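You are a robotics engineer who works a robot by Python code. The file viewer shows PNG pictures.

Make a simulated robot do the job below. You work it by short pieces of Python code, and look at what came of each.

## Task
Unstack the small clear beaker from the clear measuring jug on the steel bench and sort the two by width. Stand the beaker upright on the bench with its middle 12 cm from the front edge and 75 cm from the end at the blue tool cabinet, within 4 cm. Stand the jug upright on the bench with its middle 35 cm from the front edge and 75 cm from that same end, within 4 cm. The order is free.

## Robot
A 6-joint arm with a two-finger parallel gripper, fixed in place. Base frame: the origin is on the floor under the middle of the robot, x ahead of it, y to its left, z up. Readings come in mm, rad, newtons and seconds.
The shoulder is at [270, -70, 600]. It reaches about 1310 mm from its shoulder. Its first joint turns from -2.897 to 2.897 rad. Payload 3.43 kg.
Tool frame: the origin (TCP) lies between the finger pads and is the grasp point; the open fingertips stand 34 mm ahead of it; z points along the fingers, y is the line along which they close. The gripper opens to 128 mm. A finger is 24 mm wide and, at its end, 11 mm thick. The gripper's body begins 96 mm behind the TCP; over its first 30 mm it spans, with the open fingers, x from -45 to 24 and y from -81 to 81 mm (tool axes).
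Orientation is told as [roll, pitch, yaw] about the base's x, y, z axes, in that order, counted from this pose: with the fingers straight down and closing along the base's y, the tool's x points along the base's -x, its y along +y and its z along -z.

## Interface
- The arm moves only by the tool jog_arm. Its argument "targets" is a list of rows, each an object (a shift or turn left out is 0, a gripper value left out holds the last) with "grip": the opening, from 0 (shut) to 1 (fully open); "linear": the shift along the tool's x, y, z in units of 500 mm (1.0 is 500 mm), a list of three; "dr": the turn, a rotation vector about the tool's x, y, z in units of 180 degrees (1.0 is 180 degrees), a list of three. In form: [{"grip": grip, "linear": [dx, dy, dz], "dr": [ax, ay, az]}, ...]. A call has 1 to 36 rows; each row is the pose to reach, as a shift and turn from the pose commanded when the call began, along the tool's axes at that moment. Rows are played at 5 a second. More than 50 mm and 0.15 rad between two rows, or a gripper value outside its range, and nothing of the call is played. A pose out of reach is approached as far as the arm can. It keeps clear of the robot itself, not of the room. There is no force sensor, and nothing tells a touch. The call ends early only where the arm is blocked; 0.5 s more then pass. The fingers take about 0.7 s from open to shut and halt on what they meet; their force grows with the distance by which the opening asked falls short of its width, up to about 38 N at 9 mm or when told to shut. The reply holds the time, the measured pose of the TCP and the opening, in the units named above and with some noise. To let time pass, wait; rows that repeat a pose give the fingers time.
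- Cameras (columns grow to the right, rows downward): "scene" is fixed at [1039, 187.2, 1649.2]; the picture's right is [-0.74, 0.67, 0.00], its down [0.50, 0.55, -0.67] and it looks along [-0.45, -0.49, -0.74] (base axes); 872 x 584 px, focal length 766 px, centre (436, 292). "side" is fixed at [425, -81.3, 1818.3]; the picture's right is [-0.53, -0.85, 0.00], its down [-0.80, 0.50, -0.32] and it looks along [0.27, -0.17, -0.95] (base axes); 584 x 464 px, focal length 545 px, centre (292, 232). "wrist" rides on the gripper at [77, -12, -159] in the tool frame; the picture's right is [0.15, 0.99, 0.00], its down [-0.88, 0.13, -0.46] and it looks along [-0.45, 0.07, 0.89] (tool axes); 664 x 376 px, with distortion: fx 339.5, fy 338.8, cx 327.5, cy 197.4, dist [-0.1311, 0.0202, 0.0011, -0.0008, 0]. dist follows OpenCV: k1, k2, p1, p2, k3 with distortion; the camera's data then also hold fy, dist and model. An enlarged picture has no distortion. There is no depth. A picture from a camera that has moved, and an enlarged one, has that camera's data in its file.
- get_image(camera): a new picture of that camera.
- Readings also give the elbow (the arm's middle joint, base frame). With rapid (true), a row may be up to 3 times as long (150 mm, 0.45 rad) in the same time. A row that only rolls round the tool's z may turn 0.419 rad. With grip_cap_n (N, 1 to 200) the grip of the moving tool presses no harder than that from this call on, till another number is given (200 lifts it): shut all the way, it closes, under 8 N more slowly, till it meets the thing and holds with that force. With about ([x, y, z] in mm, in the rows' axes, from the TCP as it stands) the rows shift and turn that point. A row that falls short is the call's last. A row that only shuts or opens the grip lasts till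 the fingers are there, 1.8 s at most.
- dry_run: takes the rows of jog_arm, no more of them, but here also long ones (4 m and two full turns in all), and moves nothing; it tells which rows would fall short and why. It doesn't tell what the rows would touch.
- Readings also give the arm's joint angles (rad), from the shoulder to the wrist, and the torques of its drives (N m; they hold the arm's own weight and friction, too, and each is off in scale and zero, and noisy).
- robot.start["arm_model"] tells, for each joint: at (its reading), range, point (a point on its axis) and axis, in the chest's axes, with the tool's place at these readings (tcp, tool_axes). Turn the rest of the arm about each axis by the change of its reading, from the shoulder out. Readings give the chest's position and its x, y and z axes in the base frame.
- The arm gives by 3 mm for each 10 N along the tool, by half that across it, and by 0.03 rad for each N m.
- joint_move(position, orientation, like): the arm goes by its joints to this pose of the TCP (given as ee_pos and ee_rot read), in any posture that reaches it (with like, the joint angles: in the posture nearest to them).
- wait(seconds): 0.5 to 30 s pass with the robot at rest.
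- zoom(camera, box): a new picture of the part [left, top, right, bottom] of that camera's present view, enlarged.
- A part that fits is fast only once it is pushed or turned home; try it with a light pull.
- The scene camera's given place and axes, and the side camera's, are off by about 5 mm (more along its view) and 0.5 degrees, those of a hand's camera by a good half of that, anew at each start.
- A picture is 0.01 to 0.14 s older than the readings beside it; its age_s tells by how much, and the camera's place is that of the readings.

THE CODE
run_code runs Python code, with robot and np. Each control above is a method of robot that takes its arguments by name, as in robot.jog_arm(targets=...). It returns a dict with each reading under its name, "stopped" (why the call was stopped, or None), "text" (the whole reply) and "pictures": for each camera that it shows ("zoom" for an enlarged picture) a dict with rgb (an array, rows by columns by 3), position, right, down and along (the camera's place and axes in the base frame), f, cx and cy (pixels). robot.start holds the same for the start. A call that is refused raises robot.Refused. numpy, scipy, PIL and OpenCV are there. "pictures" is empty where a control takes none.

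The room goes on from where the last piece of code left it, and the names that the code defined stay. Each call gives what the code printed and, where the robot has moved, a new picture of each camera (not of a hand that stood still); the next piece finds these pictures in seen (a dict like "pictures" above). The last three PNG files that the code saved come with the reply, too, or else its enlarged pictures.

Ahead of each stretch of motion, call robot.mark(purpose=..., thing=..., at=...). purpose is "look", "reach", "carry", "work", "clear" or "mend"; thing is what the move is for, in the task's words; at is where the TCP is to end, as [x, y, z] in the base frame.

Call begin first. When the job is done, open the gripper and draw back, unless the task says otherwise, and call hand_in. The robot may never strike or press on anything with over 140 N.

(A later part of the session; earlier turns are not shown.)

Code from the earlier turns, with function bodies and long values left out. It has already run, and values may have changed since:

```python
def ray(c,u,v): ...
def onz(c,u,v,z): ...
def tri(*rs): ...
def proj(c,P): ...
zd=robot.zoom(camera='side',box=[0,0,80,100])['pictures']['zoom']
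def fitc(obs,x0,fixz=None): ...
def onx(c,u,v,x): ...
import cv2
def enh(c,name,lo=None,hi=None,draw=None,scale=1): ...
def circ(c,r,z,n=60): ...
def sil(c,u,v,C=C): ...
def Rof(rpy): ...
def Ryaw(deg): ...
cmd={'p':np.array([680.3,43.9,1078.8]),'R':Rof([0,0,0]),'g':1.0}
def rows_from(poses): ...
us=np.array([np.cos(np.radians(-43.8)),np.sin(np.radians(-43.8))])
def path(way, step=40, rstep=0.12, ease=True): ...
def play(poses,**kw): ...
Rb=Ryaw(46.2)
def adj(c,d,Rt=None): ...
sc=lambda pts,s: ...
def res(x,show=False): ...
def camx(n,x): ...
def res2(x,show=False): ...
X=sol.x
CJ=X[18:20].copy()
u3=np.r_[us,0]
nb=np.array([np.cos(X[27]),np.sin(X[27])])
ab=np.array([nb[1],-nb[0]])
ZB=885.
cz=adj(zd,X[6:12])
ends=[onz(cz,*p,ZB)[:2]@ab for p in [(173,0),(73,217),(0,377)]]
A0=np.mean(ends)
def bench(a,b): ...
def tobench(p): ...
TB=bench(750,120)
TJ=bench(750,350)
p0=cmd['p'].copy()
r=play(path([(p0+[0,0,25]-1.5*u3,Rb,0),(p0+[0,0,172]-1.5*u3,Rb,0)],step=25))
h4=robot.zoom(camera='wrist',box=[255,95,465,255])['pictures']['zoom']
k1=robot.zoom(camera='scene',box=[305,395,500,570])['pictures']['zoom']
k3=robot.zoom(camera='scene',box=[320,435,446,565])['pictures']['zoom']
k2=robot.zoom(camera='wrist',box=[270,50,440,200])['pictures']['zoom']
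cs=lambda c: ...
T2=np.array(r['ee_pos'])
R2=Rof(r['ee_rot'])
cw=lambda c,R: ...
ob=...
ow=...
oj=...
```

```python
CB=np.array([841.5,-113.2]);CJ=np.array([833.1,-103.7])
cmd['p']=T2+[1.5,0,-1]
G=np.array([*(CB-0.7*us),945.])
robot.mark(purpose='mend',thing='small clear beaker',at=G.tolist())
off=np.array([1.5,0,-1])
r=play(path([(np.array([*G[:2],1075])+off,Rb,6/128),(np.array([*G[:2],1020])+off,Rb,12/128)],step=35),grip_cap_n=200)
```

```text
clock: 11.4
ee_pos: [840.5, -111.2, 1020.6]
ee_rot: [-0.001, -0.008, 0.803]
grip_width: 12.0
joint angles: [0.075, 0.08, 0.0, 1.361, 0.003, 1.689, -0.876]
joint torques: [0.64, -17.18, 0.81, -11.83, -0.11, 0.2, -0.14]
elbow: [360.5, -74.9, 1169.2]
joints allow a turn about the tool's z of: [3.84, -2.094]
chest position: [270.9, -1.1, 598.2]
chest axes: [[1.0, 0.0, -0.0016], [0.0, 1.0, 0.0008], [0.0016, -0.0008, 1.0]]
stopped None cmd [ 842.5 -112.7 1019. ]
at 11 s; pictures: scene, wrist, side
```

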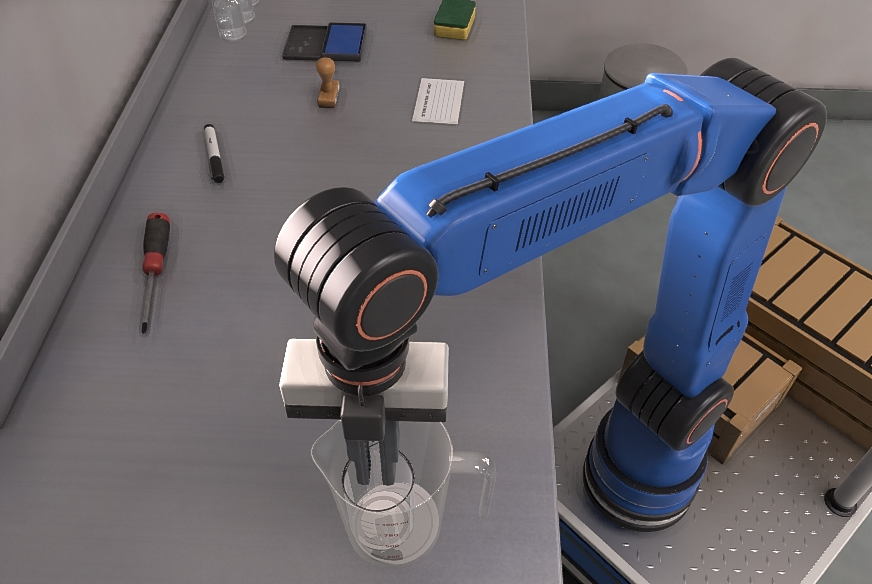

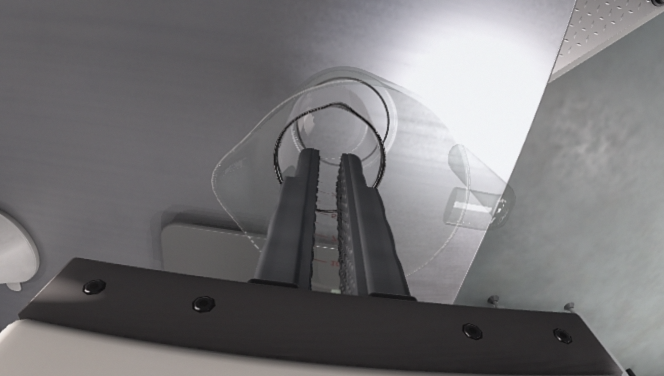

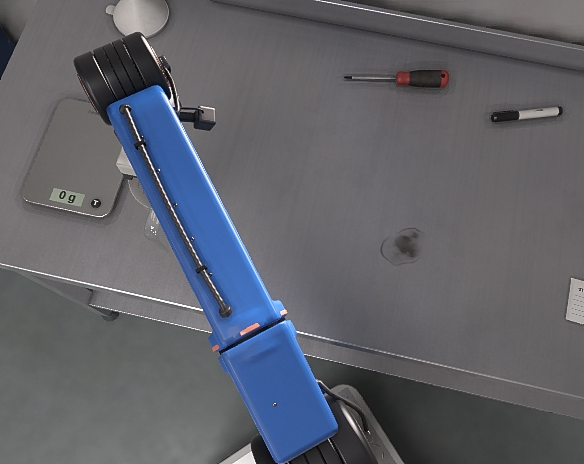

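```python
P=np.array([cmd['p'][0]+0.3,cmd['p'][1]-0.7,944.])
poses=path([(P,Rb,18/128)],step=25)+[(P,Rb,36/128)]
r=play(poses)
h3=robot.zoom(camera='scene',box=[320,440,466,560])['pictures']['zoom']
h4=robot.zoom(camera='wrist',box=[225,95,435,275])['pictures']['zoom']
enh(h3,'a.png',0,200,scale=1.5);enh(h4,'b.png',0,220,scale=2)
```

```text
clock: 17.7
ee_pos: [843.3, -112.6, 945.4]
ee_rot: [-0.01, -0.006, 0.804]
grip_width: 27.5
joint angles: [0.073, 0.063, 0.0, 1.539, 0.0, 1.527, -0.876]
joint torques: [0.42, -17.0, 0.94, -12.26, -0.1, 0.32, -0.11]
elbow: [349.8, -77.4, 1170.7]
joints allow a turn about the tool's z of: [3.84, -2.094]
chest position: [271.0, -1.1, 598.2]
chest axes: [[1.0, 0.0, -0.0016], [0.0, 1.0, 0.0008], [0.0016, -0.0008, 1.0]]
stopped None cmd [ 842.8 -113.4  944. ]
at 18 s; pictures: scene, wrist, side, a.png, b.png
```

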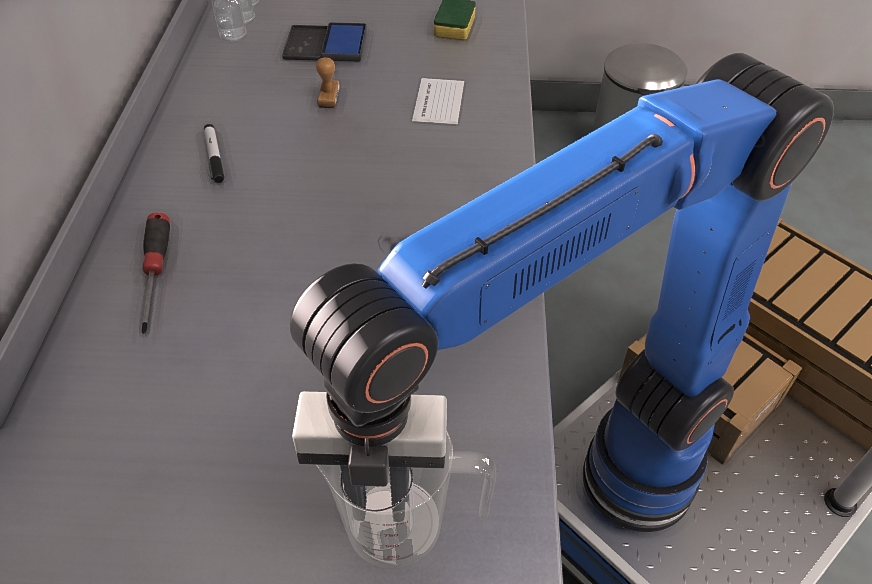

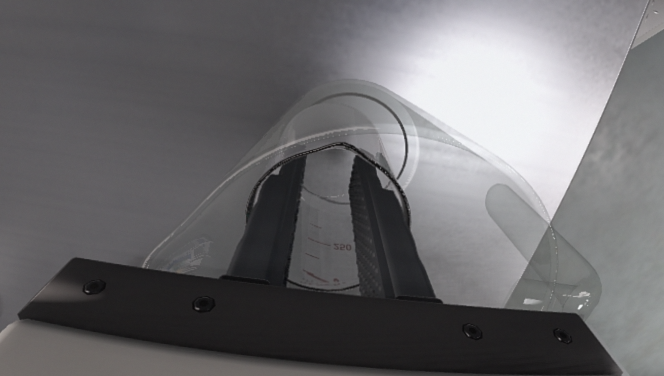

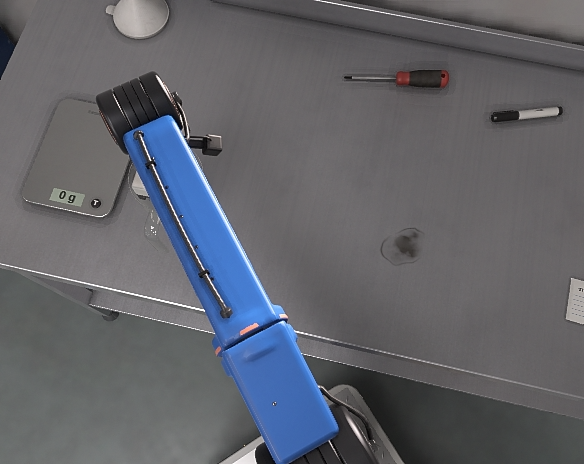

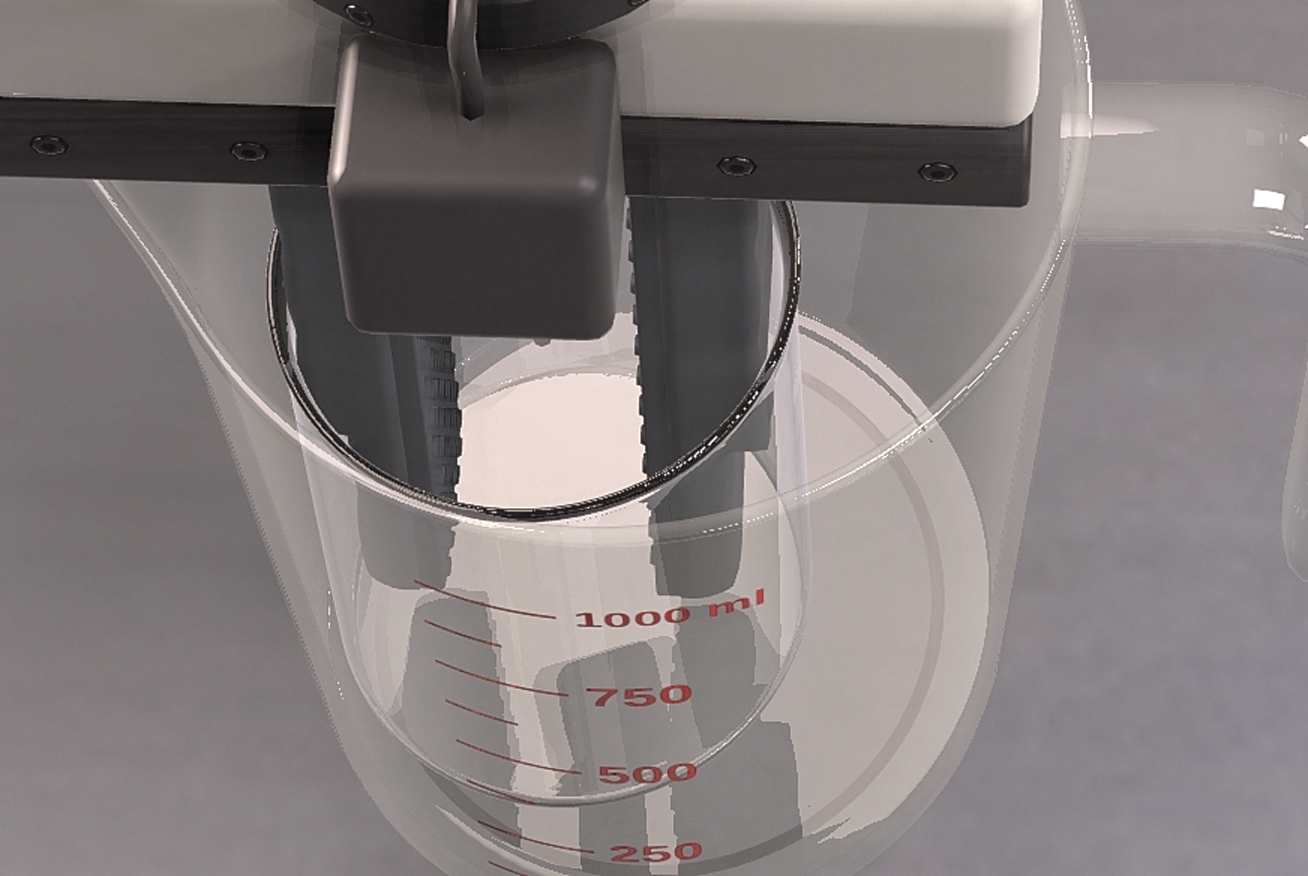

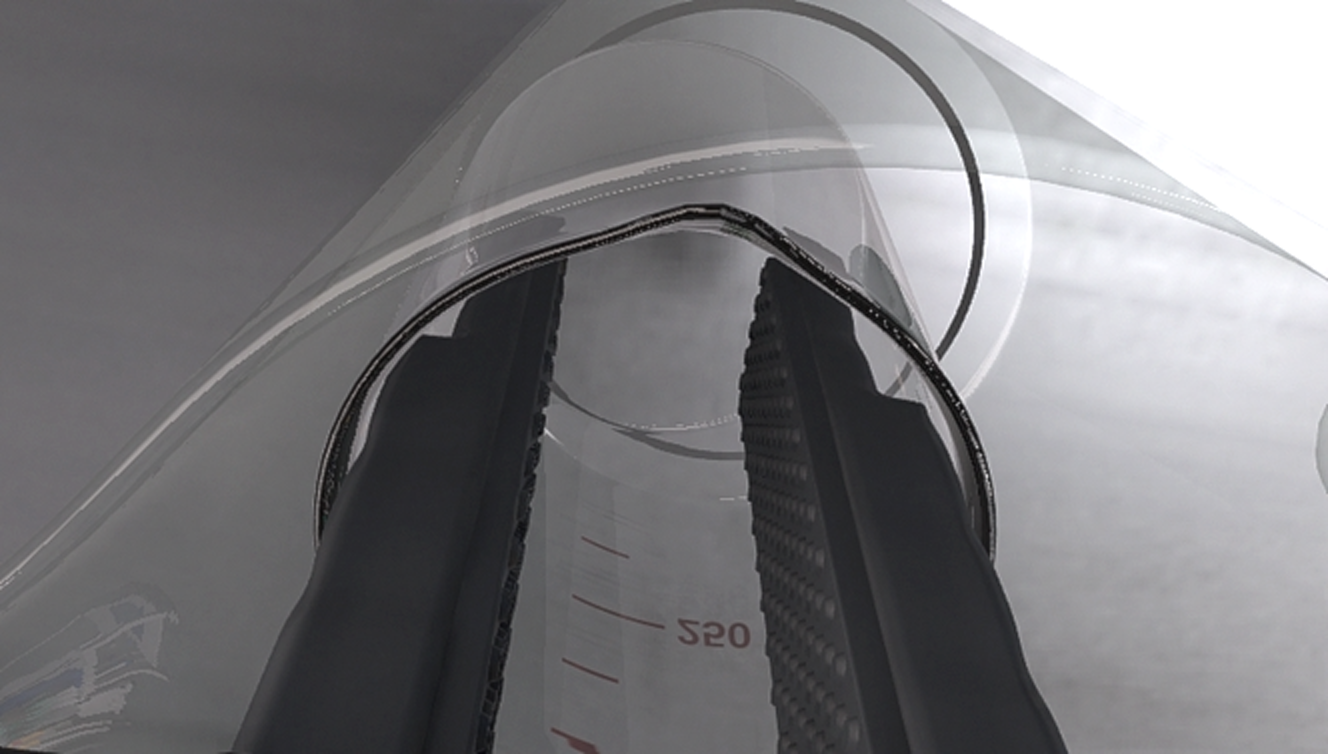

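```python
robot.mark(purpose='carry',thing='small clear beaker',at=[*TB,943])
before=h4
p0=cmd['p'].copy();g=36/128
r=play([(p0+[0,0,3]-0.5*u3,Rb,g),(p0+[0,0,9]-2*u3,Rb,g),(p0+[0,0,15]-4*u3,Rb,g)])
h3=robot.zoom(camera='scene',box=[320,440,466,560])['pictures']['zoom']
h4=robot.zoom(camera='wrist',box=[225,95,435,275])['pictures']['zoom']
enh(h3,'a.png',0,200,scale=1.5);enh(h4,'b.png',0,220,scale=2)
```

```text
clock: 19.9
ee_pos: [839.6, -109.5, 959.1]
ee_rot: [-0.009, -0.006, 0.804]
grip_width: 27.5
joint angles: [0.068, 0.059, 0.0, 1.513, 0.0, 1.557, -0.871]
joint torques: [-0.22, -17.78, 0.56, -12.49, -0.07, 0.24, -0.08]
elbow: [346.7, -75.4, 1169.0]
joints allow a turn about the tool's z of: [3.84, -2.094]
chest position: [271.0, -1.1, 598.1]
chest axes: [[1.0, 0.0, -0.0017], [0.0, 1.0, 0.0008], [0.0017, -0.0008, 1.0]]
stopped None cmd [ 839.9 -110.6  959. ]
at 21 s; pictures: scene, wrist, side, a.png, b.png
```

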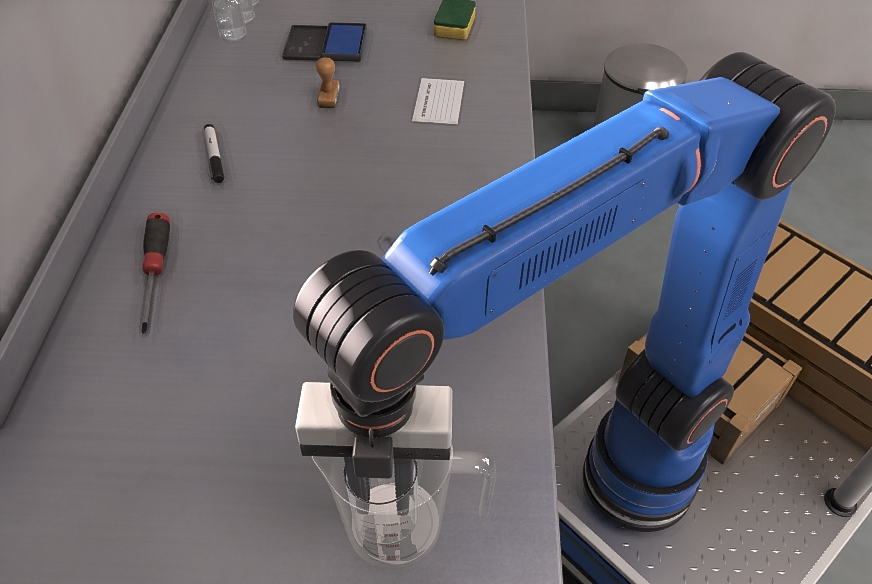

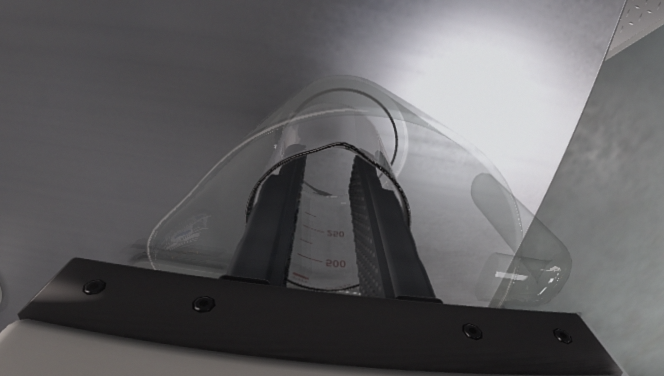

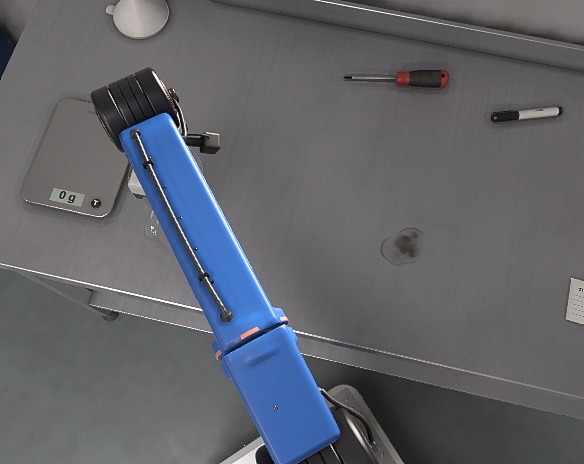

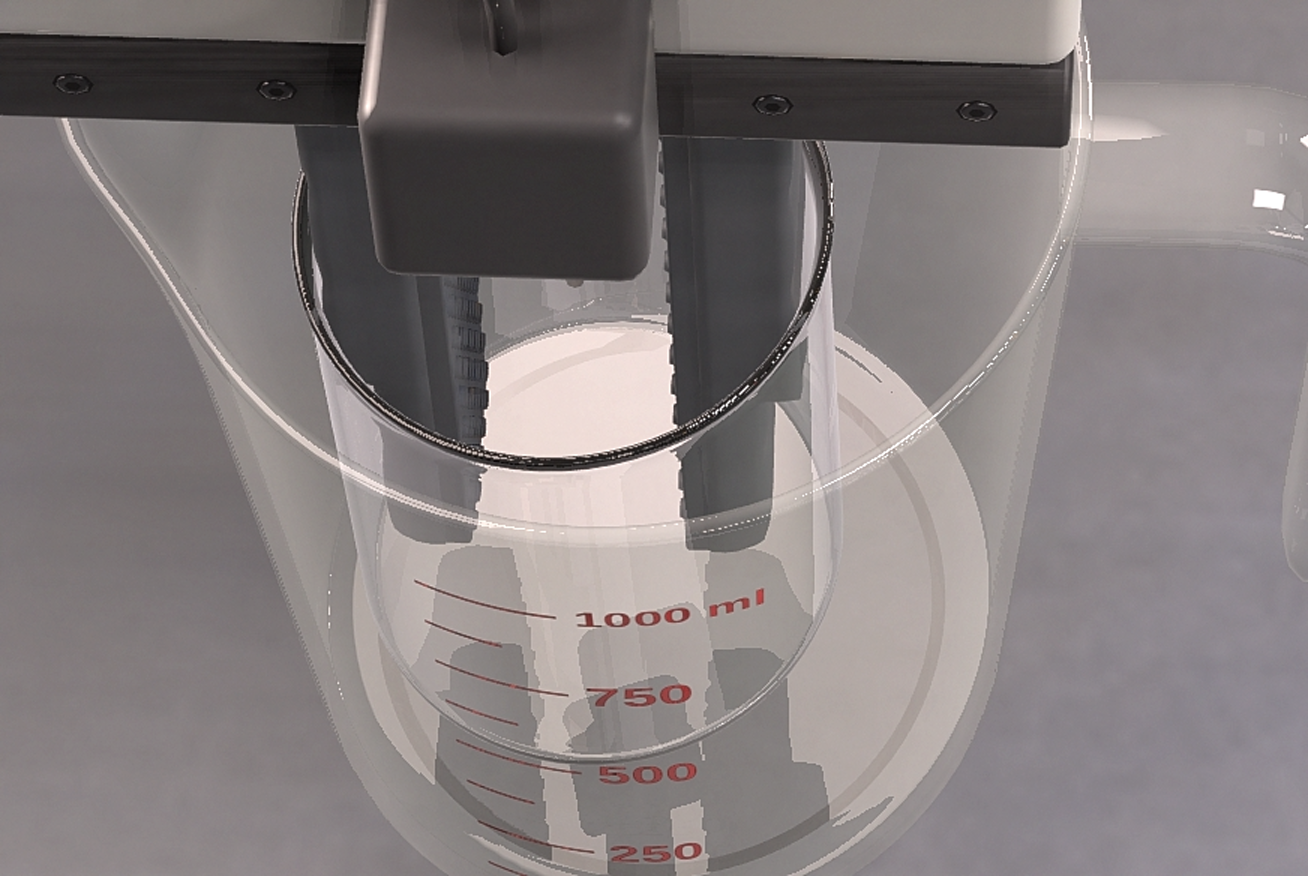

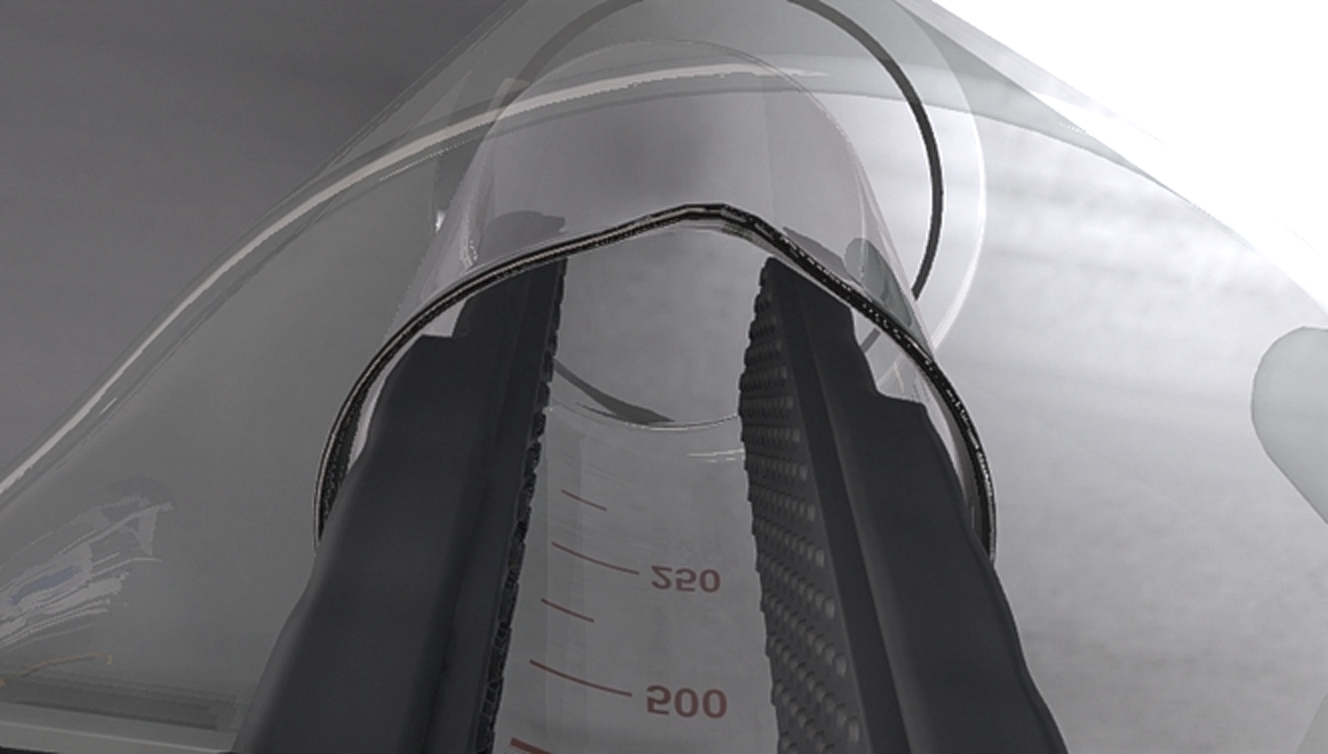

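```python
def smooth(pts,rad=40,n=6):
    pts=[np.array(p,float) for p in pts];out=[]
    for a,b,c in zip(pts,pts[1:],pts[2:]):
        d1=min(rad,np.linalg.norm(b-a)*0.5);d2=min(rad,np.linalg.norm(c-b)*0.5)
        s=b+(a-b)/np.linalg.norm(a-b)*d1;e=b+(c-b)/np.linalg.norm(c-b)*d2
        out+=[(1-t)**2*s+2*t*(1-t)*b+t*t*e for t in np.linspace(0,1,n)]
    return out+[pts[-1]]
top=np.array([*(CJ+3*us),1122.])
d=(TB-CJ)/np.linalg.norm(TB-CJ)
pts=smooth([cmd['p'],top,[*(CJ+d*130),1118],[*TB,1030],[*TB,958]],rad=35)
poses=path([(p,Rb,g) for p in pts],step=26)
print(len(poses));t=robot.dry_run(targets=rows_from(poses))['text'];print(t)
for p,_,_ in poses:print(p,round(np.linalg.norm(p[:2]-CJ)))
if 'every row is in reach' in t:
    r=play(poses)
    h3=robot.zoom(camera='scene',box=[370,230,530,380])['pictures']['zoom']
    h4=robot.zoom(camera='wrist',box=[225,95,435,275])['pictures']['zoom']
    enh(h3,'a.png',0,200,scale=1.5);enh(h4,'b.png',0,220,scale=2)
```

```text
24
every row is in reach
[ 839.7 -110.4  967.8] 9
[ 839.1 -109.8  986.5] 9
[ 838.4 -109.1 1011.6] 8
[ 837.7 -108.3 1036.6] 7
[ 837.  -107.6 1061.7] 5
[ 836.3 -106.8 1086.7] 4
[ 830.1 -109.9 1110.3] 7
[ 811.6 -121.9 1120.4] 28
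[ 790.9 -136.  1120.4] 53
[ 770.2 -150.1 1119.6] 78
[ 749.5 -164.2 1118.5] 103
[ 729.2 -178.2 1114.8] 128
[ 709.6 -192.  1107.6] 152
[ 690.8 -205.4 1097.6] 175
[ 672.3 -218.6 1087.3] 198
[ 653.7 -231.9 1076.9] 220
[ 635.2 -245.2 1066.5] 243
[ 616.6 -258.4 1056.2] 266
[ 598.  -271.7 1045.8] 289
[ 581.2 -283.8 1032. ] 310
[ 571.4 -290.8 1010.4] 322
[ 569.7 -291.9  985.6] 324
[ 569.7 -291.9  966.8] 324
[ 569.7 -291.9  958. ] 324
clock: 28.1
ee_pos: [569.7, -291.4, 956.2]
ee_rot: [-0.005, -0.004, 0.804]
grip_width: 27.5
joint angles: [0.639, -0.286, 0.0, 1.85, 0.002, 1.569, -1.442]
joint torques: [0.3, -4.06, 0.57, -12.95, -0.24, 0.19, -0.06]
elbow: [176.3, 0.1, 1163.2]
joints allow a turn about the tool's z of: [4.363, -1.571]
chest position: [270.7, -1.1, 598.3]
chest axes: [[1.0, 0.0, -0.0012], [0.0, 1.0, 0.0009], [0.0012, -0.0009, 1.0]]
stopped None cmd [ 569.7 -291.9  958. ]
at 29 s; pictures: scene, wrist, side, a.png, b.png
```

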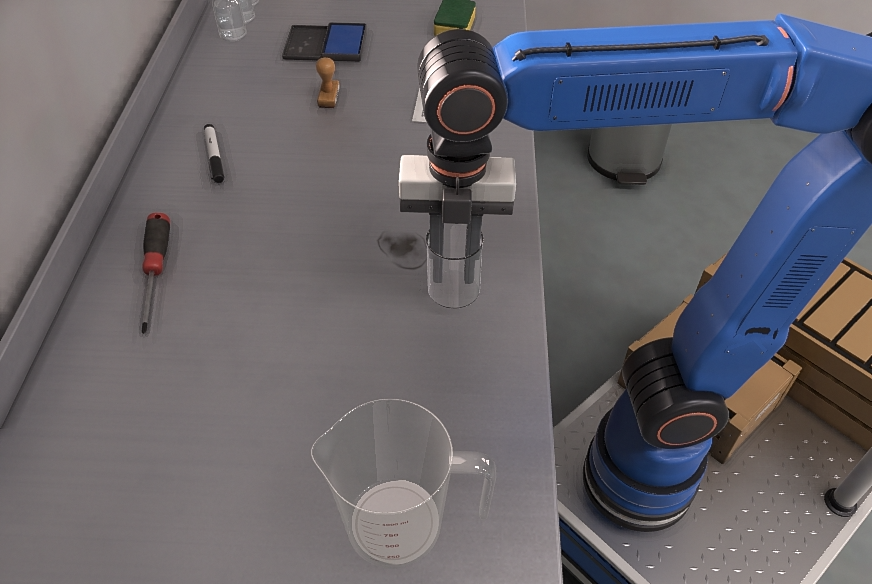

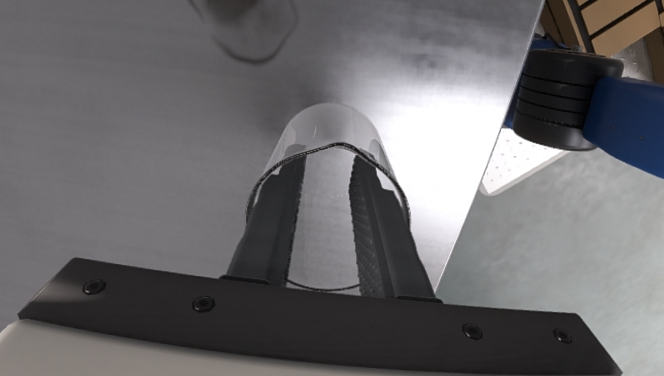

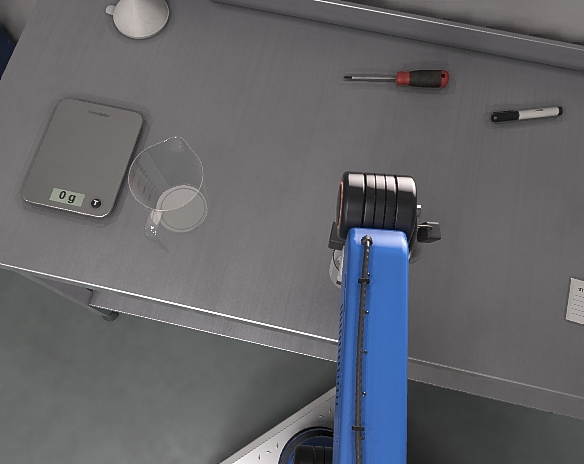

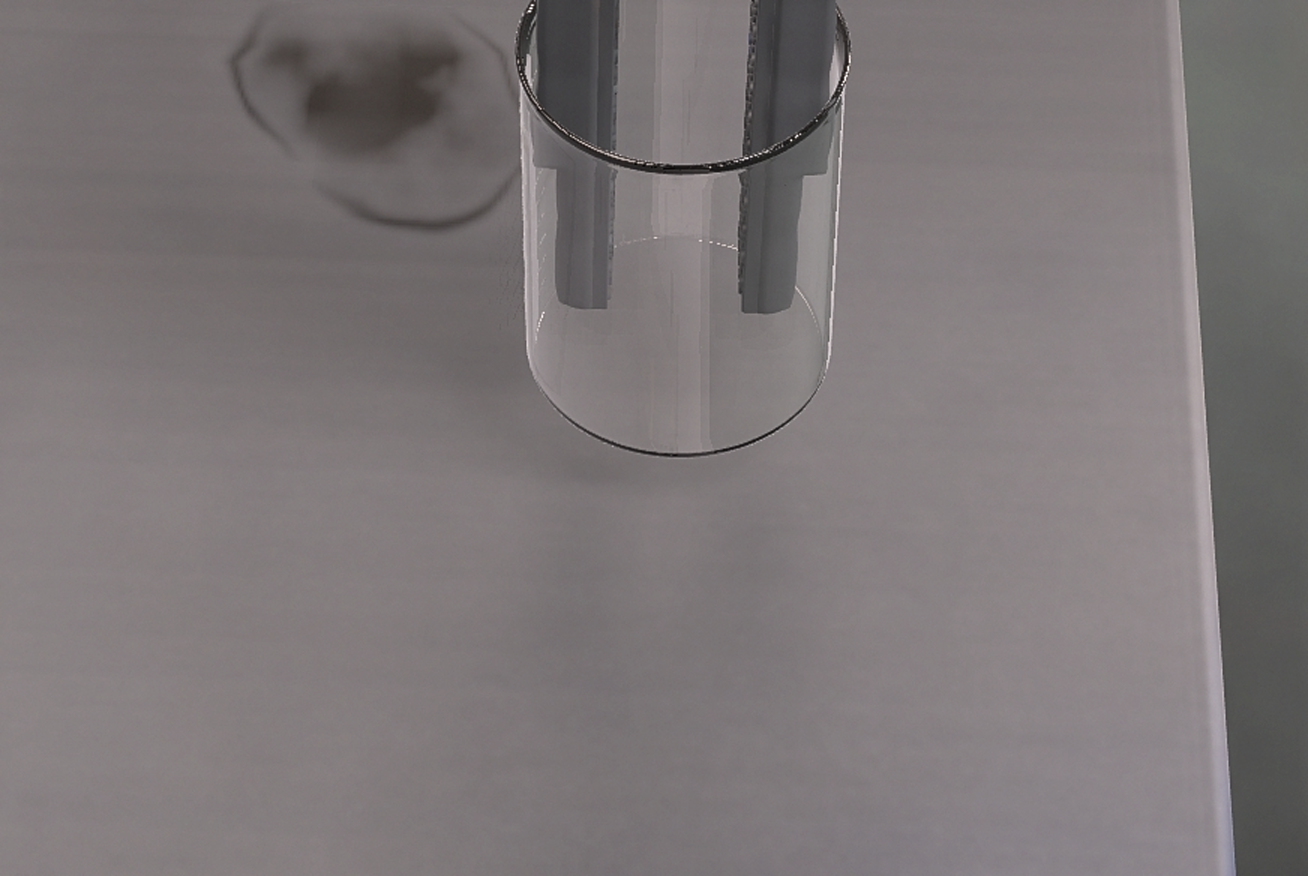

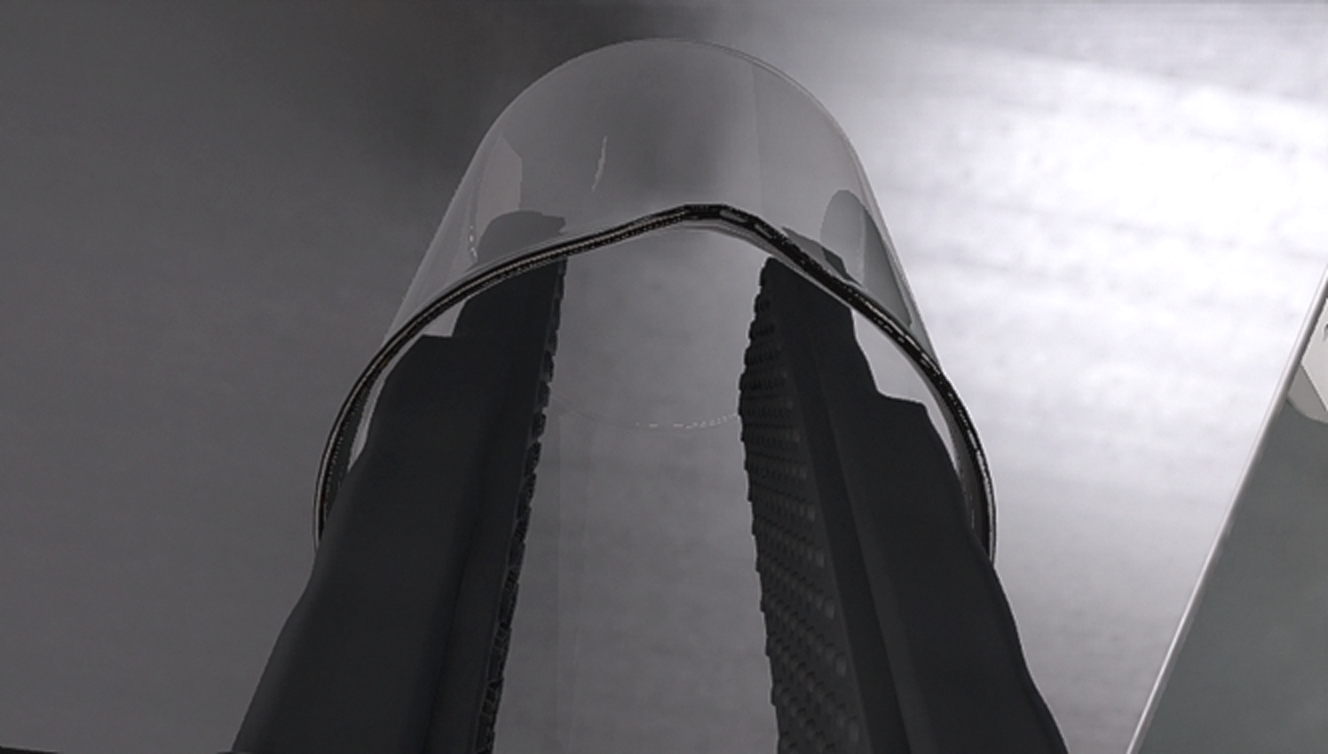

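```python
p0=cmd['p'].copy()
r=play([(p0+[0,0,-z],Rb,g) for z in (6,11,14,16)])
h3b=robot.zoom(camera='scene',box=[370,230,530,380])['pictures']['zoom']
h4=robot.zoom(camera='wrist',box=[225,95,435,275])['pictures']['zoom']
enh(h3b,'a.png',0,200,scale=1.5);enh(h4,'b.png',0,220,scale=2)
```

```text
clock: 31.9
ee_pos: [568.6, -291.2, 941.5]
ee_rot: [-0.005, -0.004, 0.804]
grip_width: 27.5
joint angles: [0.639, -0.288, 0.0, 1.885, 0.002, 1.538, -1.442]
joint torques: [0.25, -4.11, 0.71, -12.55, -0.06, 0.18, -0.06]
elbow: [174.2, -0.1, 1159.3]
joints allow a turn about the tool's z of: [4.363, -1.571]
chest position: [270.7, -1.1, 598.3]
chest axes: [[1.0, 0.0, -0.0012], [0.0, 1.0, 0.0009], [0.0012, -0.0009, 1.0]]
stopped None cmd [ 569.7 -291.9  942. ]
at 33 s; pictures: scene, wrist, side, a.png, b.png
```

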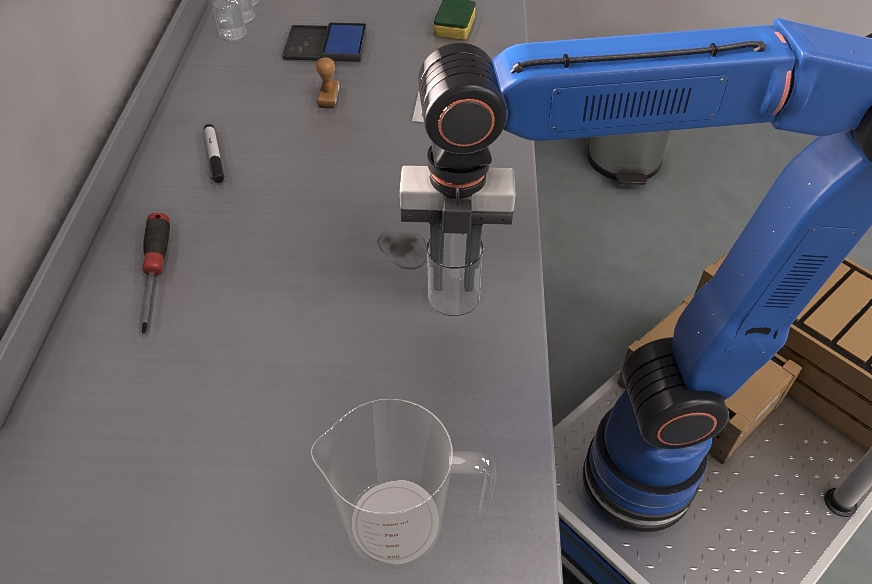

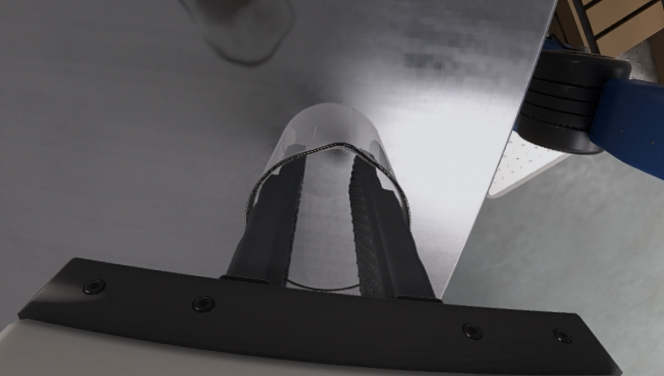

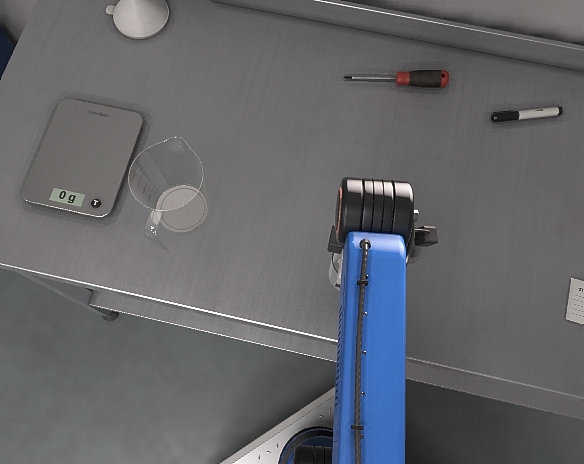

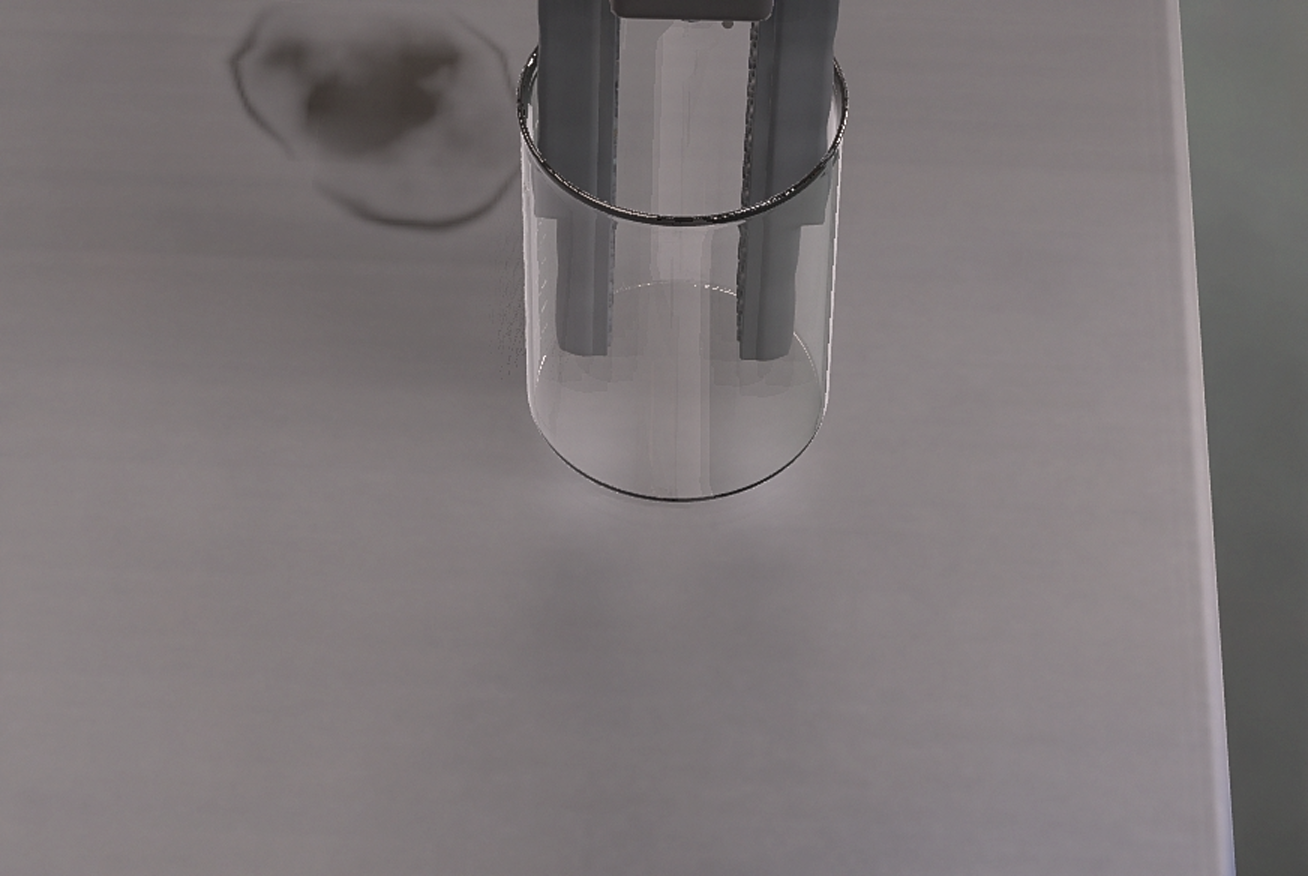

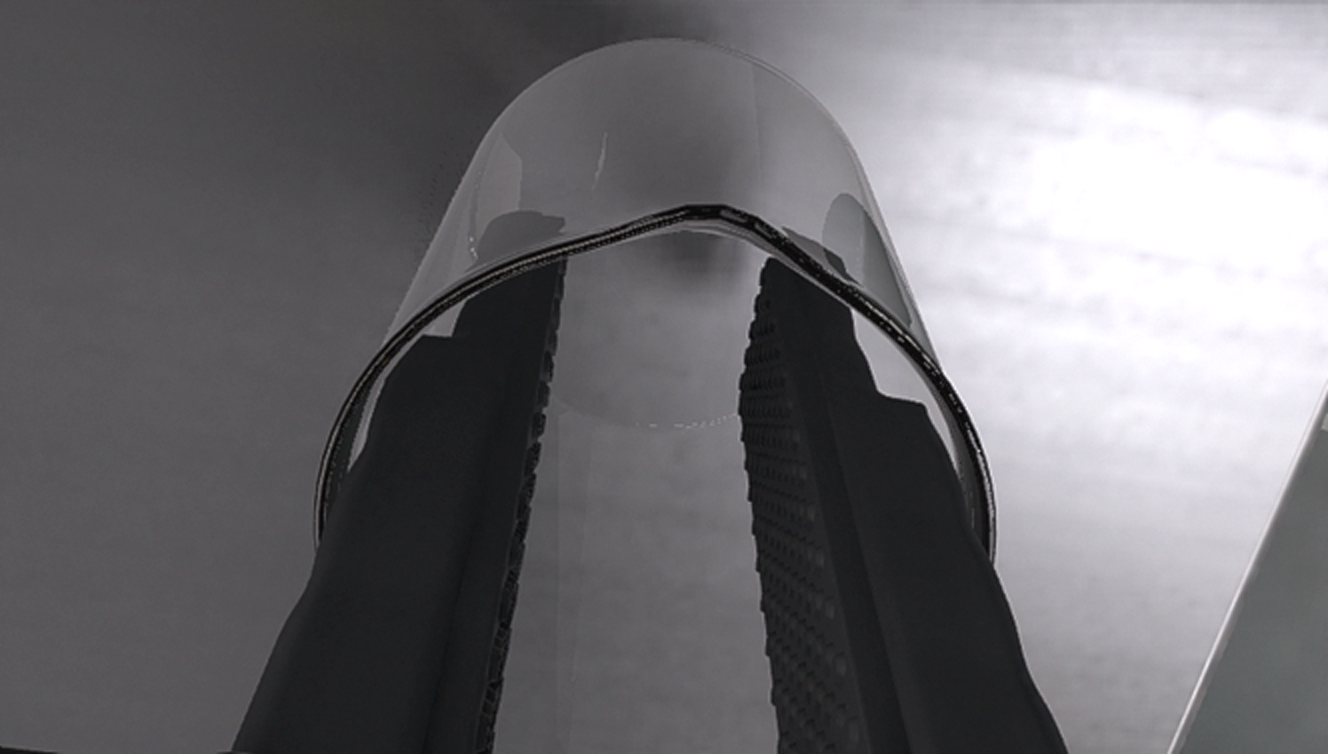

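```python
p0=cmd['p'].copy()
r=play([(p0+[0,0,-z],Rb,g) for z in (2,3.5)])
h3c=robot.zoom(camera='scene',box=[370,230,530,380])['pictures']['zoom']
def shift(a,b,box):
    l,t,rr_,bb=box
    A=a['rgb'].astype(np.float32).mean(2);B=b['rgb'].astype(np.float32).mean(2)
    m=cv2.matchTemplate(B[max(t-45,0):bb+45,l-10:rr_+10],A[t:bb,l:rr_],cv2.TM_CCOEFF_NORMED)
    _,mx,_,loc=cv2.minMaxLoc(m);return loc[0]-10,loc[1]-(t-max(t-45,0)),round(mx,2)
print('14.7 mm gave',shift(h3,h3b,(360,270,550,312)),'now',shift(h3b,h3c,(360,300,550,342)),shift(h3b,h3c,(350,110,560,160)))
```

```text
clock: 35.2
ee_pos: [568.5, -291.1, 941.3]
ee_rot: [-0.01, -0.003, 0.805]
grip_width: 27.5
joint angles: [0.639, -0.29, 0.0, 1.887, 0.002, 1.532, -1.442]
joint torques: [0.61, -0.64, 0.72, -7.96, 0.01, -0.08, -0.12]
elbow: [173.3, 1.7, 1159.5]
joints allow a turn about the tool's z of: [4.363, -1.571]
chest position: [270.5, -1.0, 598.4]
chest axes: [[1.0, 0.0, -0.0009], [0.0, 1.0, 0.0007], [0.0009, -0.0007, 1.0]]
stopped None cmd [ 569.7 -291.9  938.5]
14.7 mm gave (-1, 30, 0.84) now (-1, 1, 0.82) (1, 0, 0.88)
at 36 s; pictures: scene, wrist, side, 067_zoom.png
```

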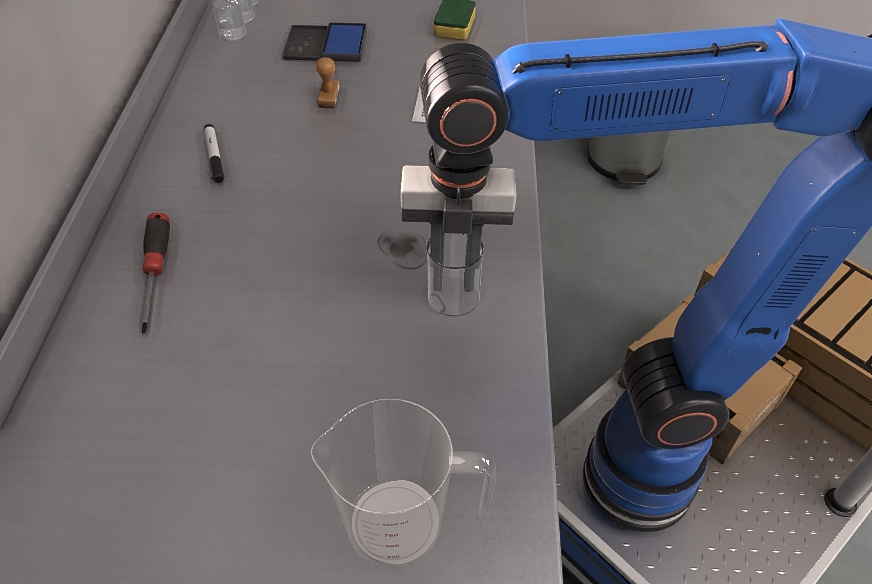

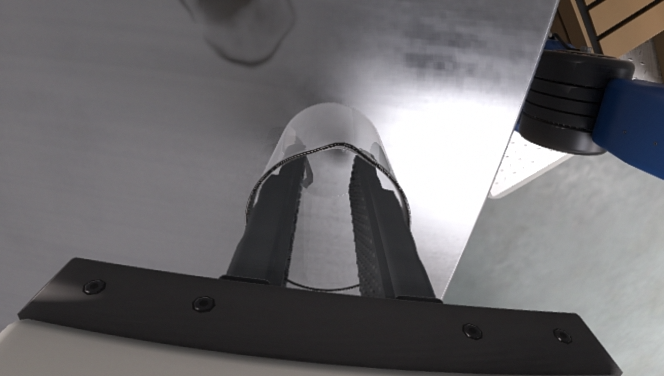

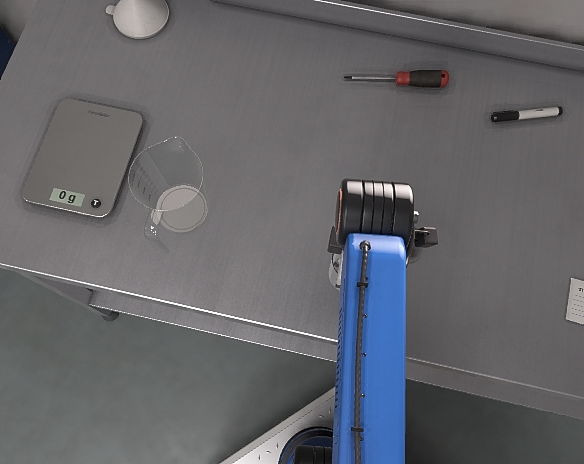

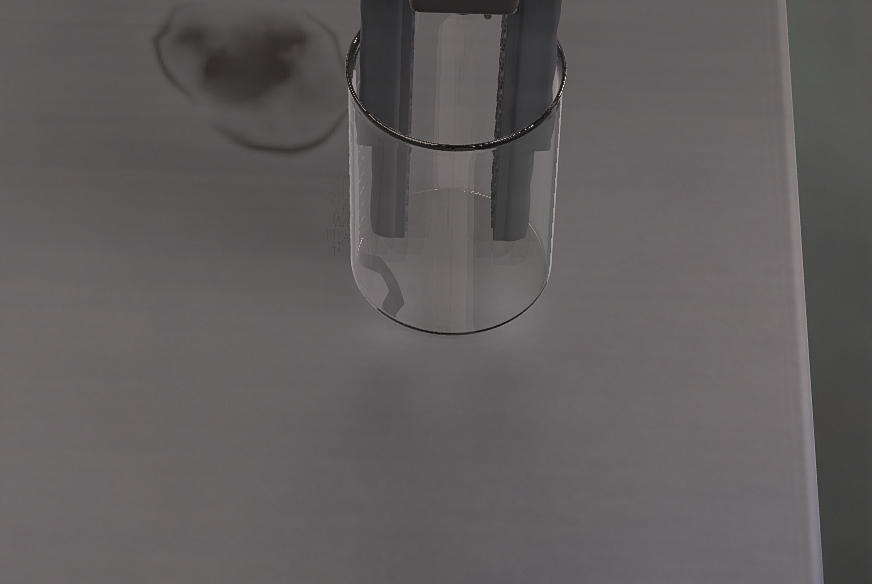

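```python
robot.mark(purpose='clear',thing='small clear beaker',at=[*TB,1025])
p0=cmd['p'].copy();gr=12/128
r=play([(p0+[0,0,2],Rb,g),(p0+[0,0,2],Rb,gr)]+[(p0+[0,0,z],Rb,gr) for z in (12,35,62,88)])
G=np.array([*CJ,965.])
robot.mark(purpose='reach',thing='clear measuring jug',at=G.tolist())
off=np.array([1.0,-0.8,-1])
pts=smooth([cmd['p'],[*(TB-d*40),1085],np.array([*CJ,1095])+off,G+off],rad=35)
gs=np.r_[np.linspace(gr,20/128,6),np.linspace(50/128,52/128,len(pts)-6)]
gs[6:]=52/128
poses=path([(p,Rb,gg) for p,gg in zip(pts,gs)],step=32)
for p,_,gg in poses:print(p,round(np.linalg.norm(p[:2]-CJ)),round(gg*128))
poses+=[(poses[-1][0],Rb,82/128)]
t=robot.dry_run(targets=rows_from(poses))['text'];print(t)
if 'every row is in reach' in t:
    r=play(poses)
    h3=robot.zoom(camera='scene',box=[300,420,510,575])['pictures']['zoom']
    h4=robot.zoom(camera='wrist',box=[130,50,610,320])['pictures']['zoom']
    enh(h3,'a.png',0,200,scale=1.5);enh(h4,'b.png',0,240,scale=2)
```

```text
clock: 38.4
ee_pos: [569.4, -291.5, 1025.8]
ee_rot: [-0.002, -0.003, 0.804]
grip_width: 11.3
joint angles: [0.639, -0.265, 0.0, 1.691, 0.003, 1.712, -1.442]
joint torques: [-0.11, -3.88, 0.32, -11.72, -0.07, 0.17, -0.12]
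elbow: [183.5, -5.1, 1161.3]
joints allow a turn about the tool's z of: [4.363, -1.571]
chest position: [270.7, -1.2, 598.3]
chest axes: [[1.0, 0.0, -0.0012], [0.0, 1.0, 0.0009], [0.0012, -0.0009, 1.0]]
stopped None cmd [ 569.7 -291.9 1026.5]
[ 574.7 -288.4 1035.4] 318 12
[ 585.2 -280.9 1054.3] 305 12
[ 602.7 -268.4 1075.9] 283 15
[ 626.2 -251.7 1085.4] 254 19
[ 651.2 -234.1 1086.9] 224 24
[ 676.2 -216.3 1087.9] 193 28
[ 701.2 -198.6 1088.8] 163 33
[ 726.2 -180.9 1089.8] 132 37
[ 751.2 -163.2 1090.8] 101 42
[ 776.2 -145.5 1091.8] 71 47
[ 801.2 -127.8 1092.7] 40 51
[ 825.1 -110.9 1086.5] 11 52
[ 834.1 -104.5 1059.1] 1 52
[ 834.1 -104.5 1028.4] 1 52
[ 834.1 -104.5  997.7] 1 52
[ 834.1 -104.5  974.7] 1 52
[ 834.1 -104.5  964. ] 1 52
every row is in reach
clock: 46.8
ee_pos: [832.1, -103.5, 964.0]
ee_rot: [-0.005, -0.006, 0.802]
grip_width: 75.5
joint angles: [0.059, 0.051, 0.0, 1.513, 0.0, 1.569, -0.862]
joint torques: [0.68, -16.92, 1.04, -12.79, -0.15, 0.14, -0.05]
elbow: [342.0, -70.9, 1167.2]
joints allow a turn about the tool's z of: [3.84, -2.094]
chest position: [271.0, -1.1, 598.2]
chest axes: [[1.0, 0.0, -0.0016], [0.0, 1.0, 0.0008], [0.0016, -0.0008, 1.0]]
stopped None cmd [ 834.1 -104.5  964. ]
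at 48 s; pictures: scene, wrist, side, a.png, b.png
```

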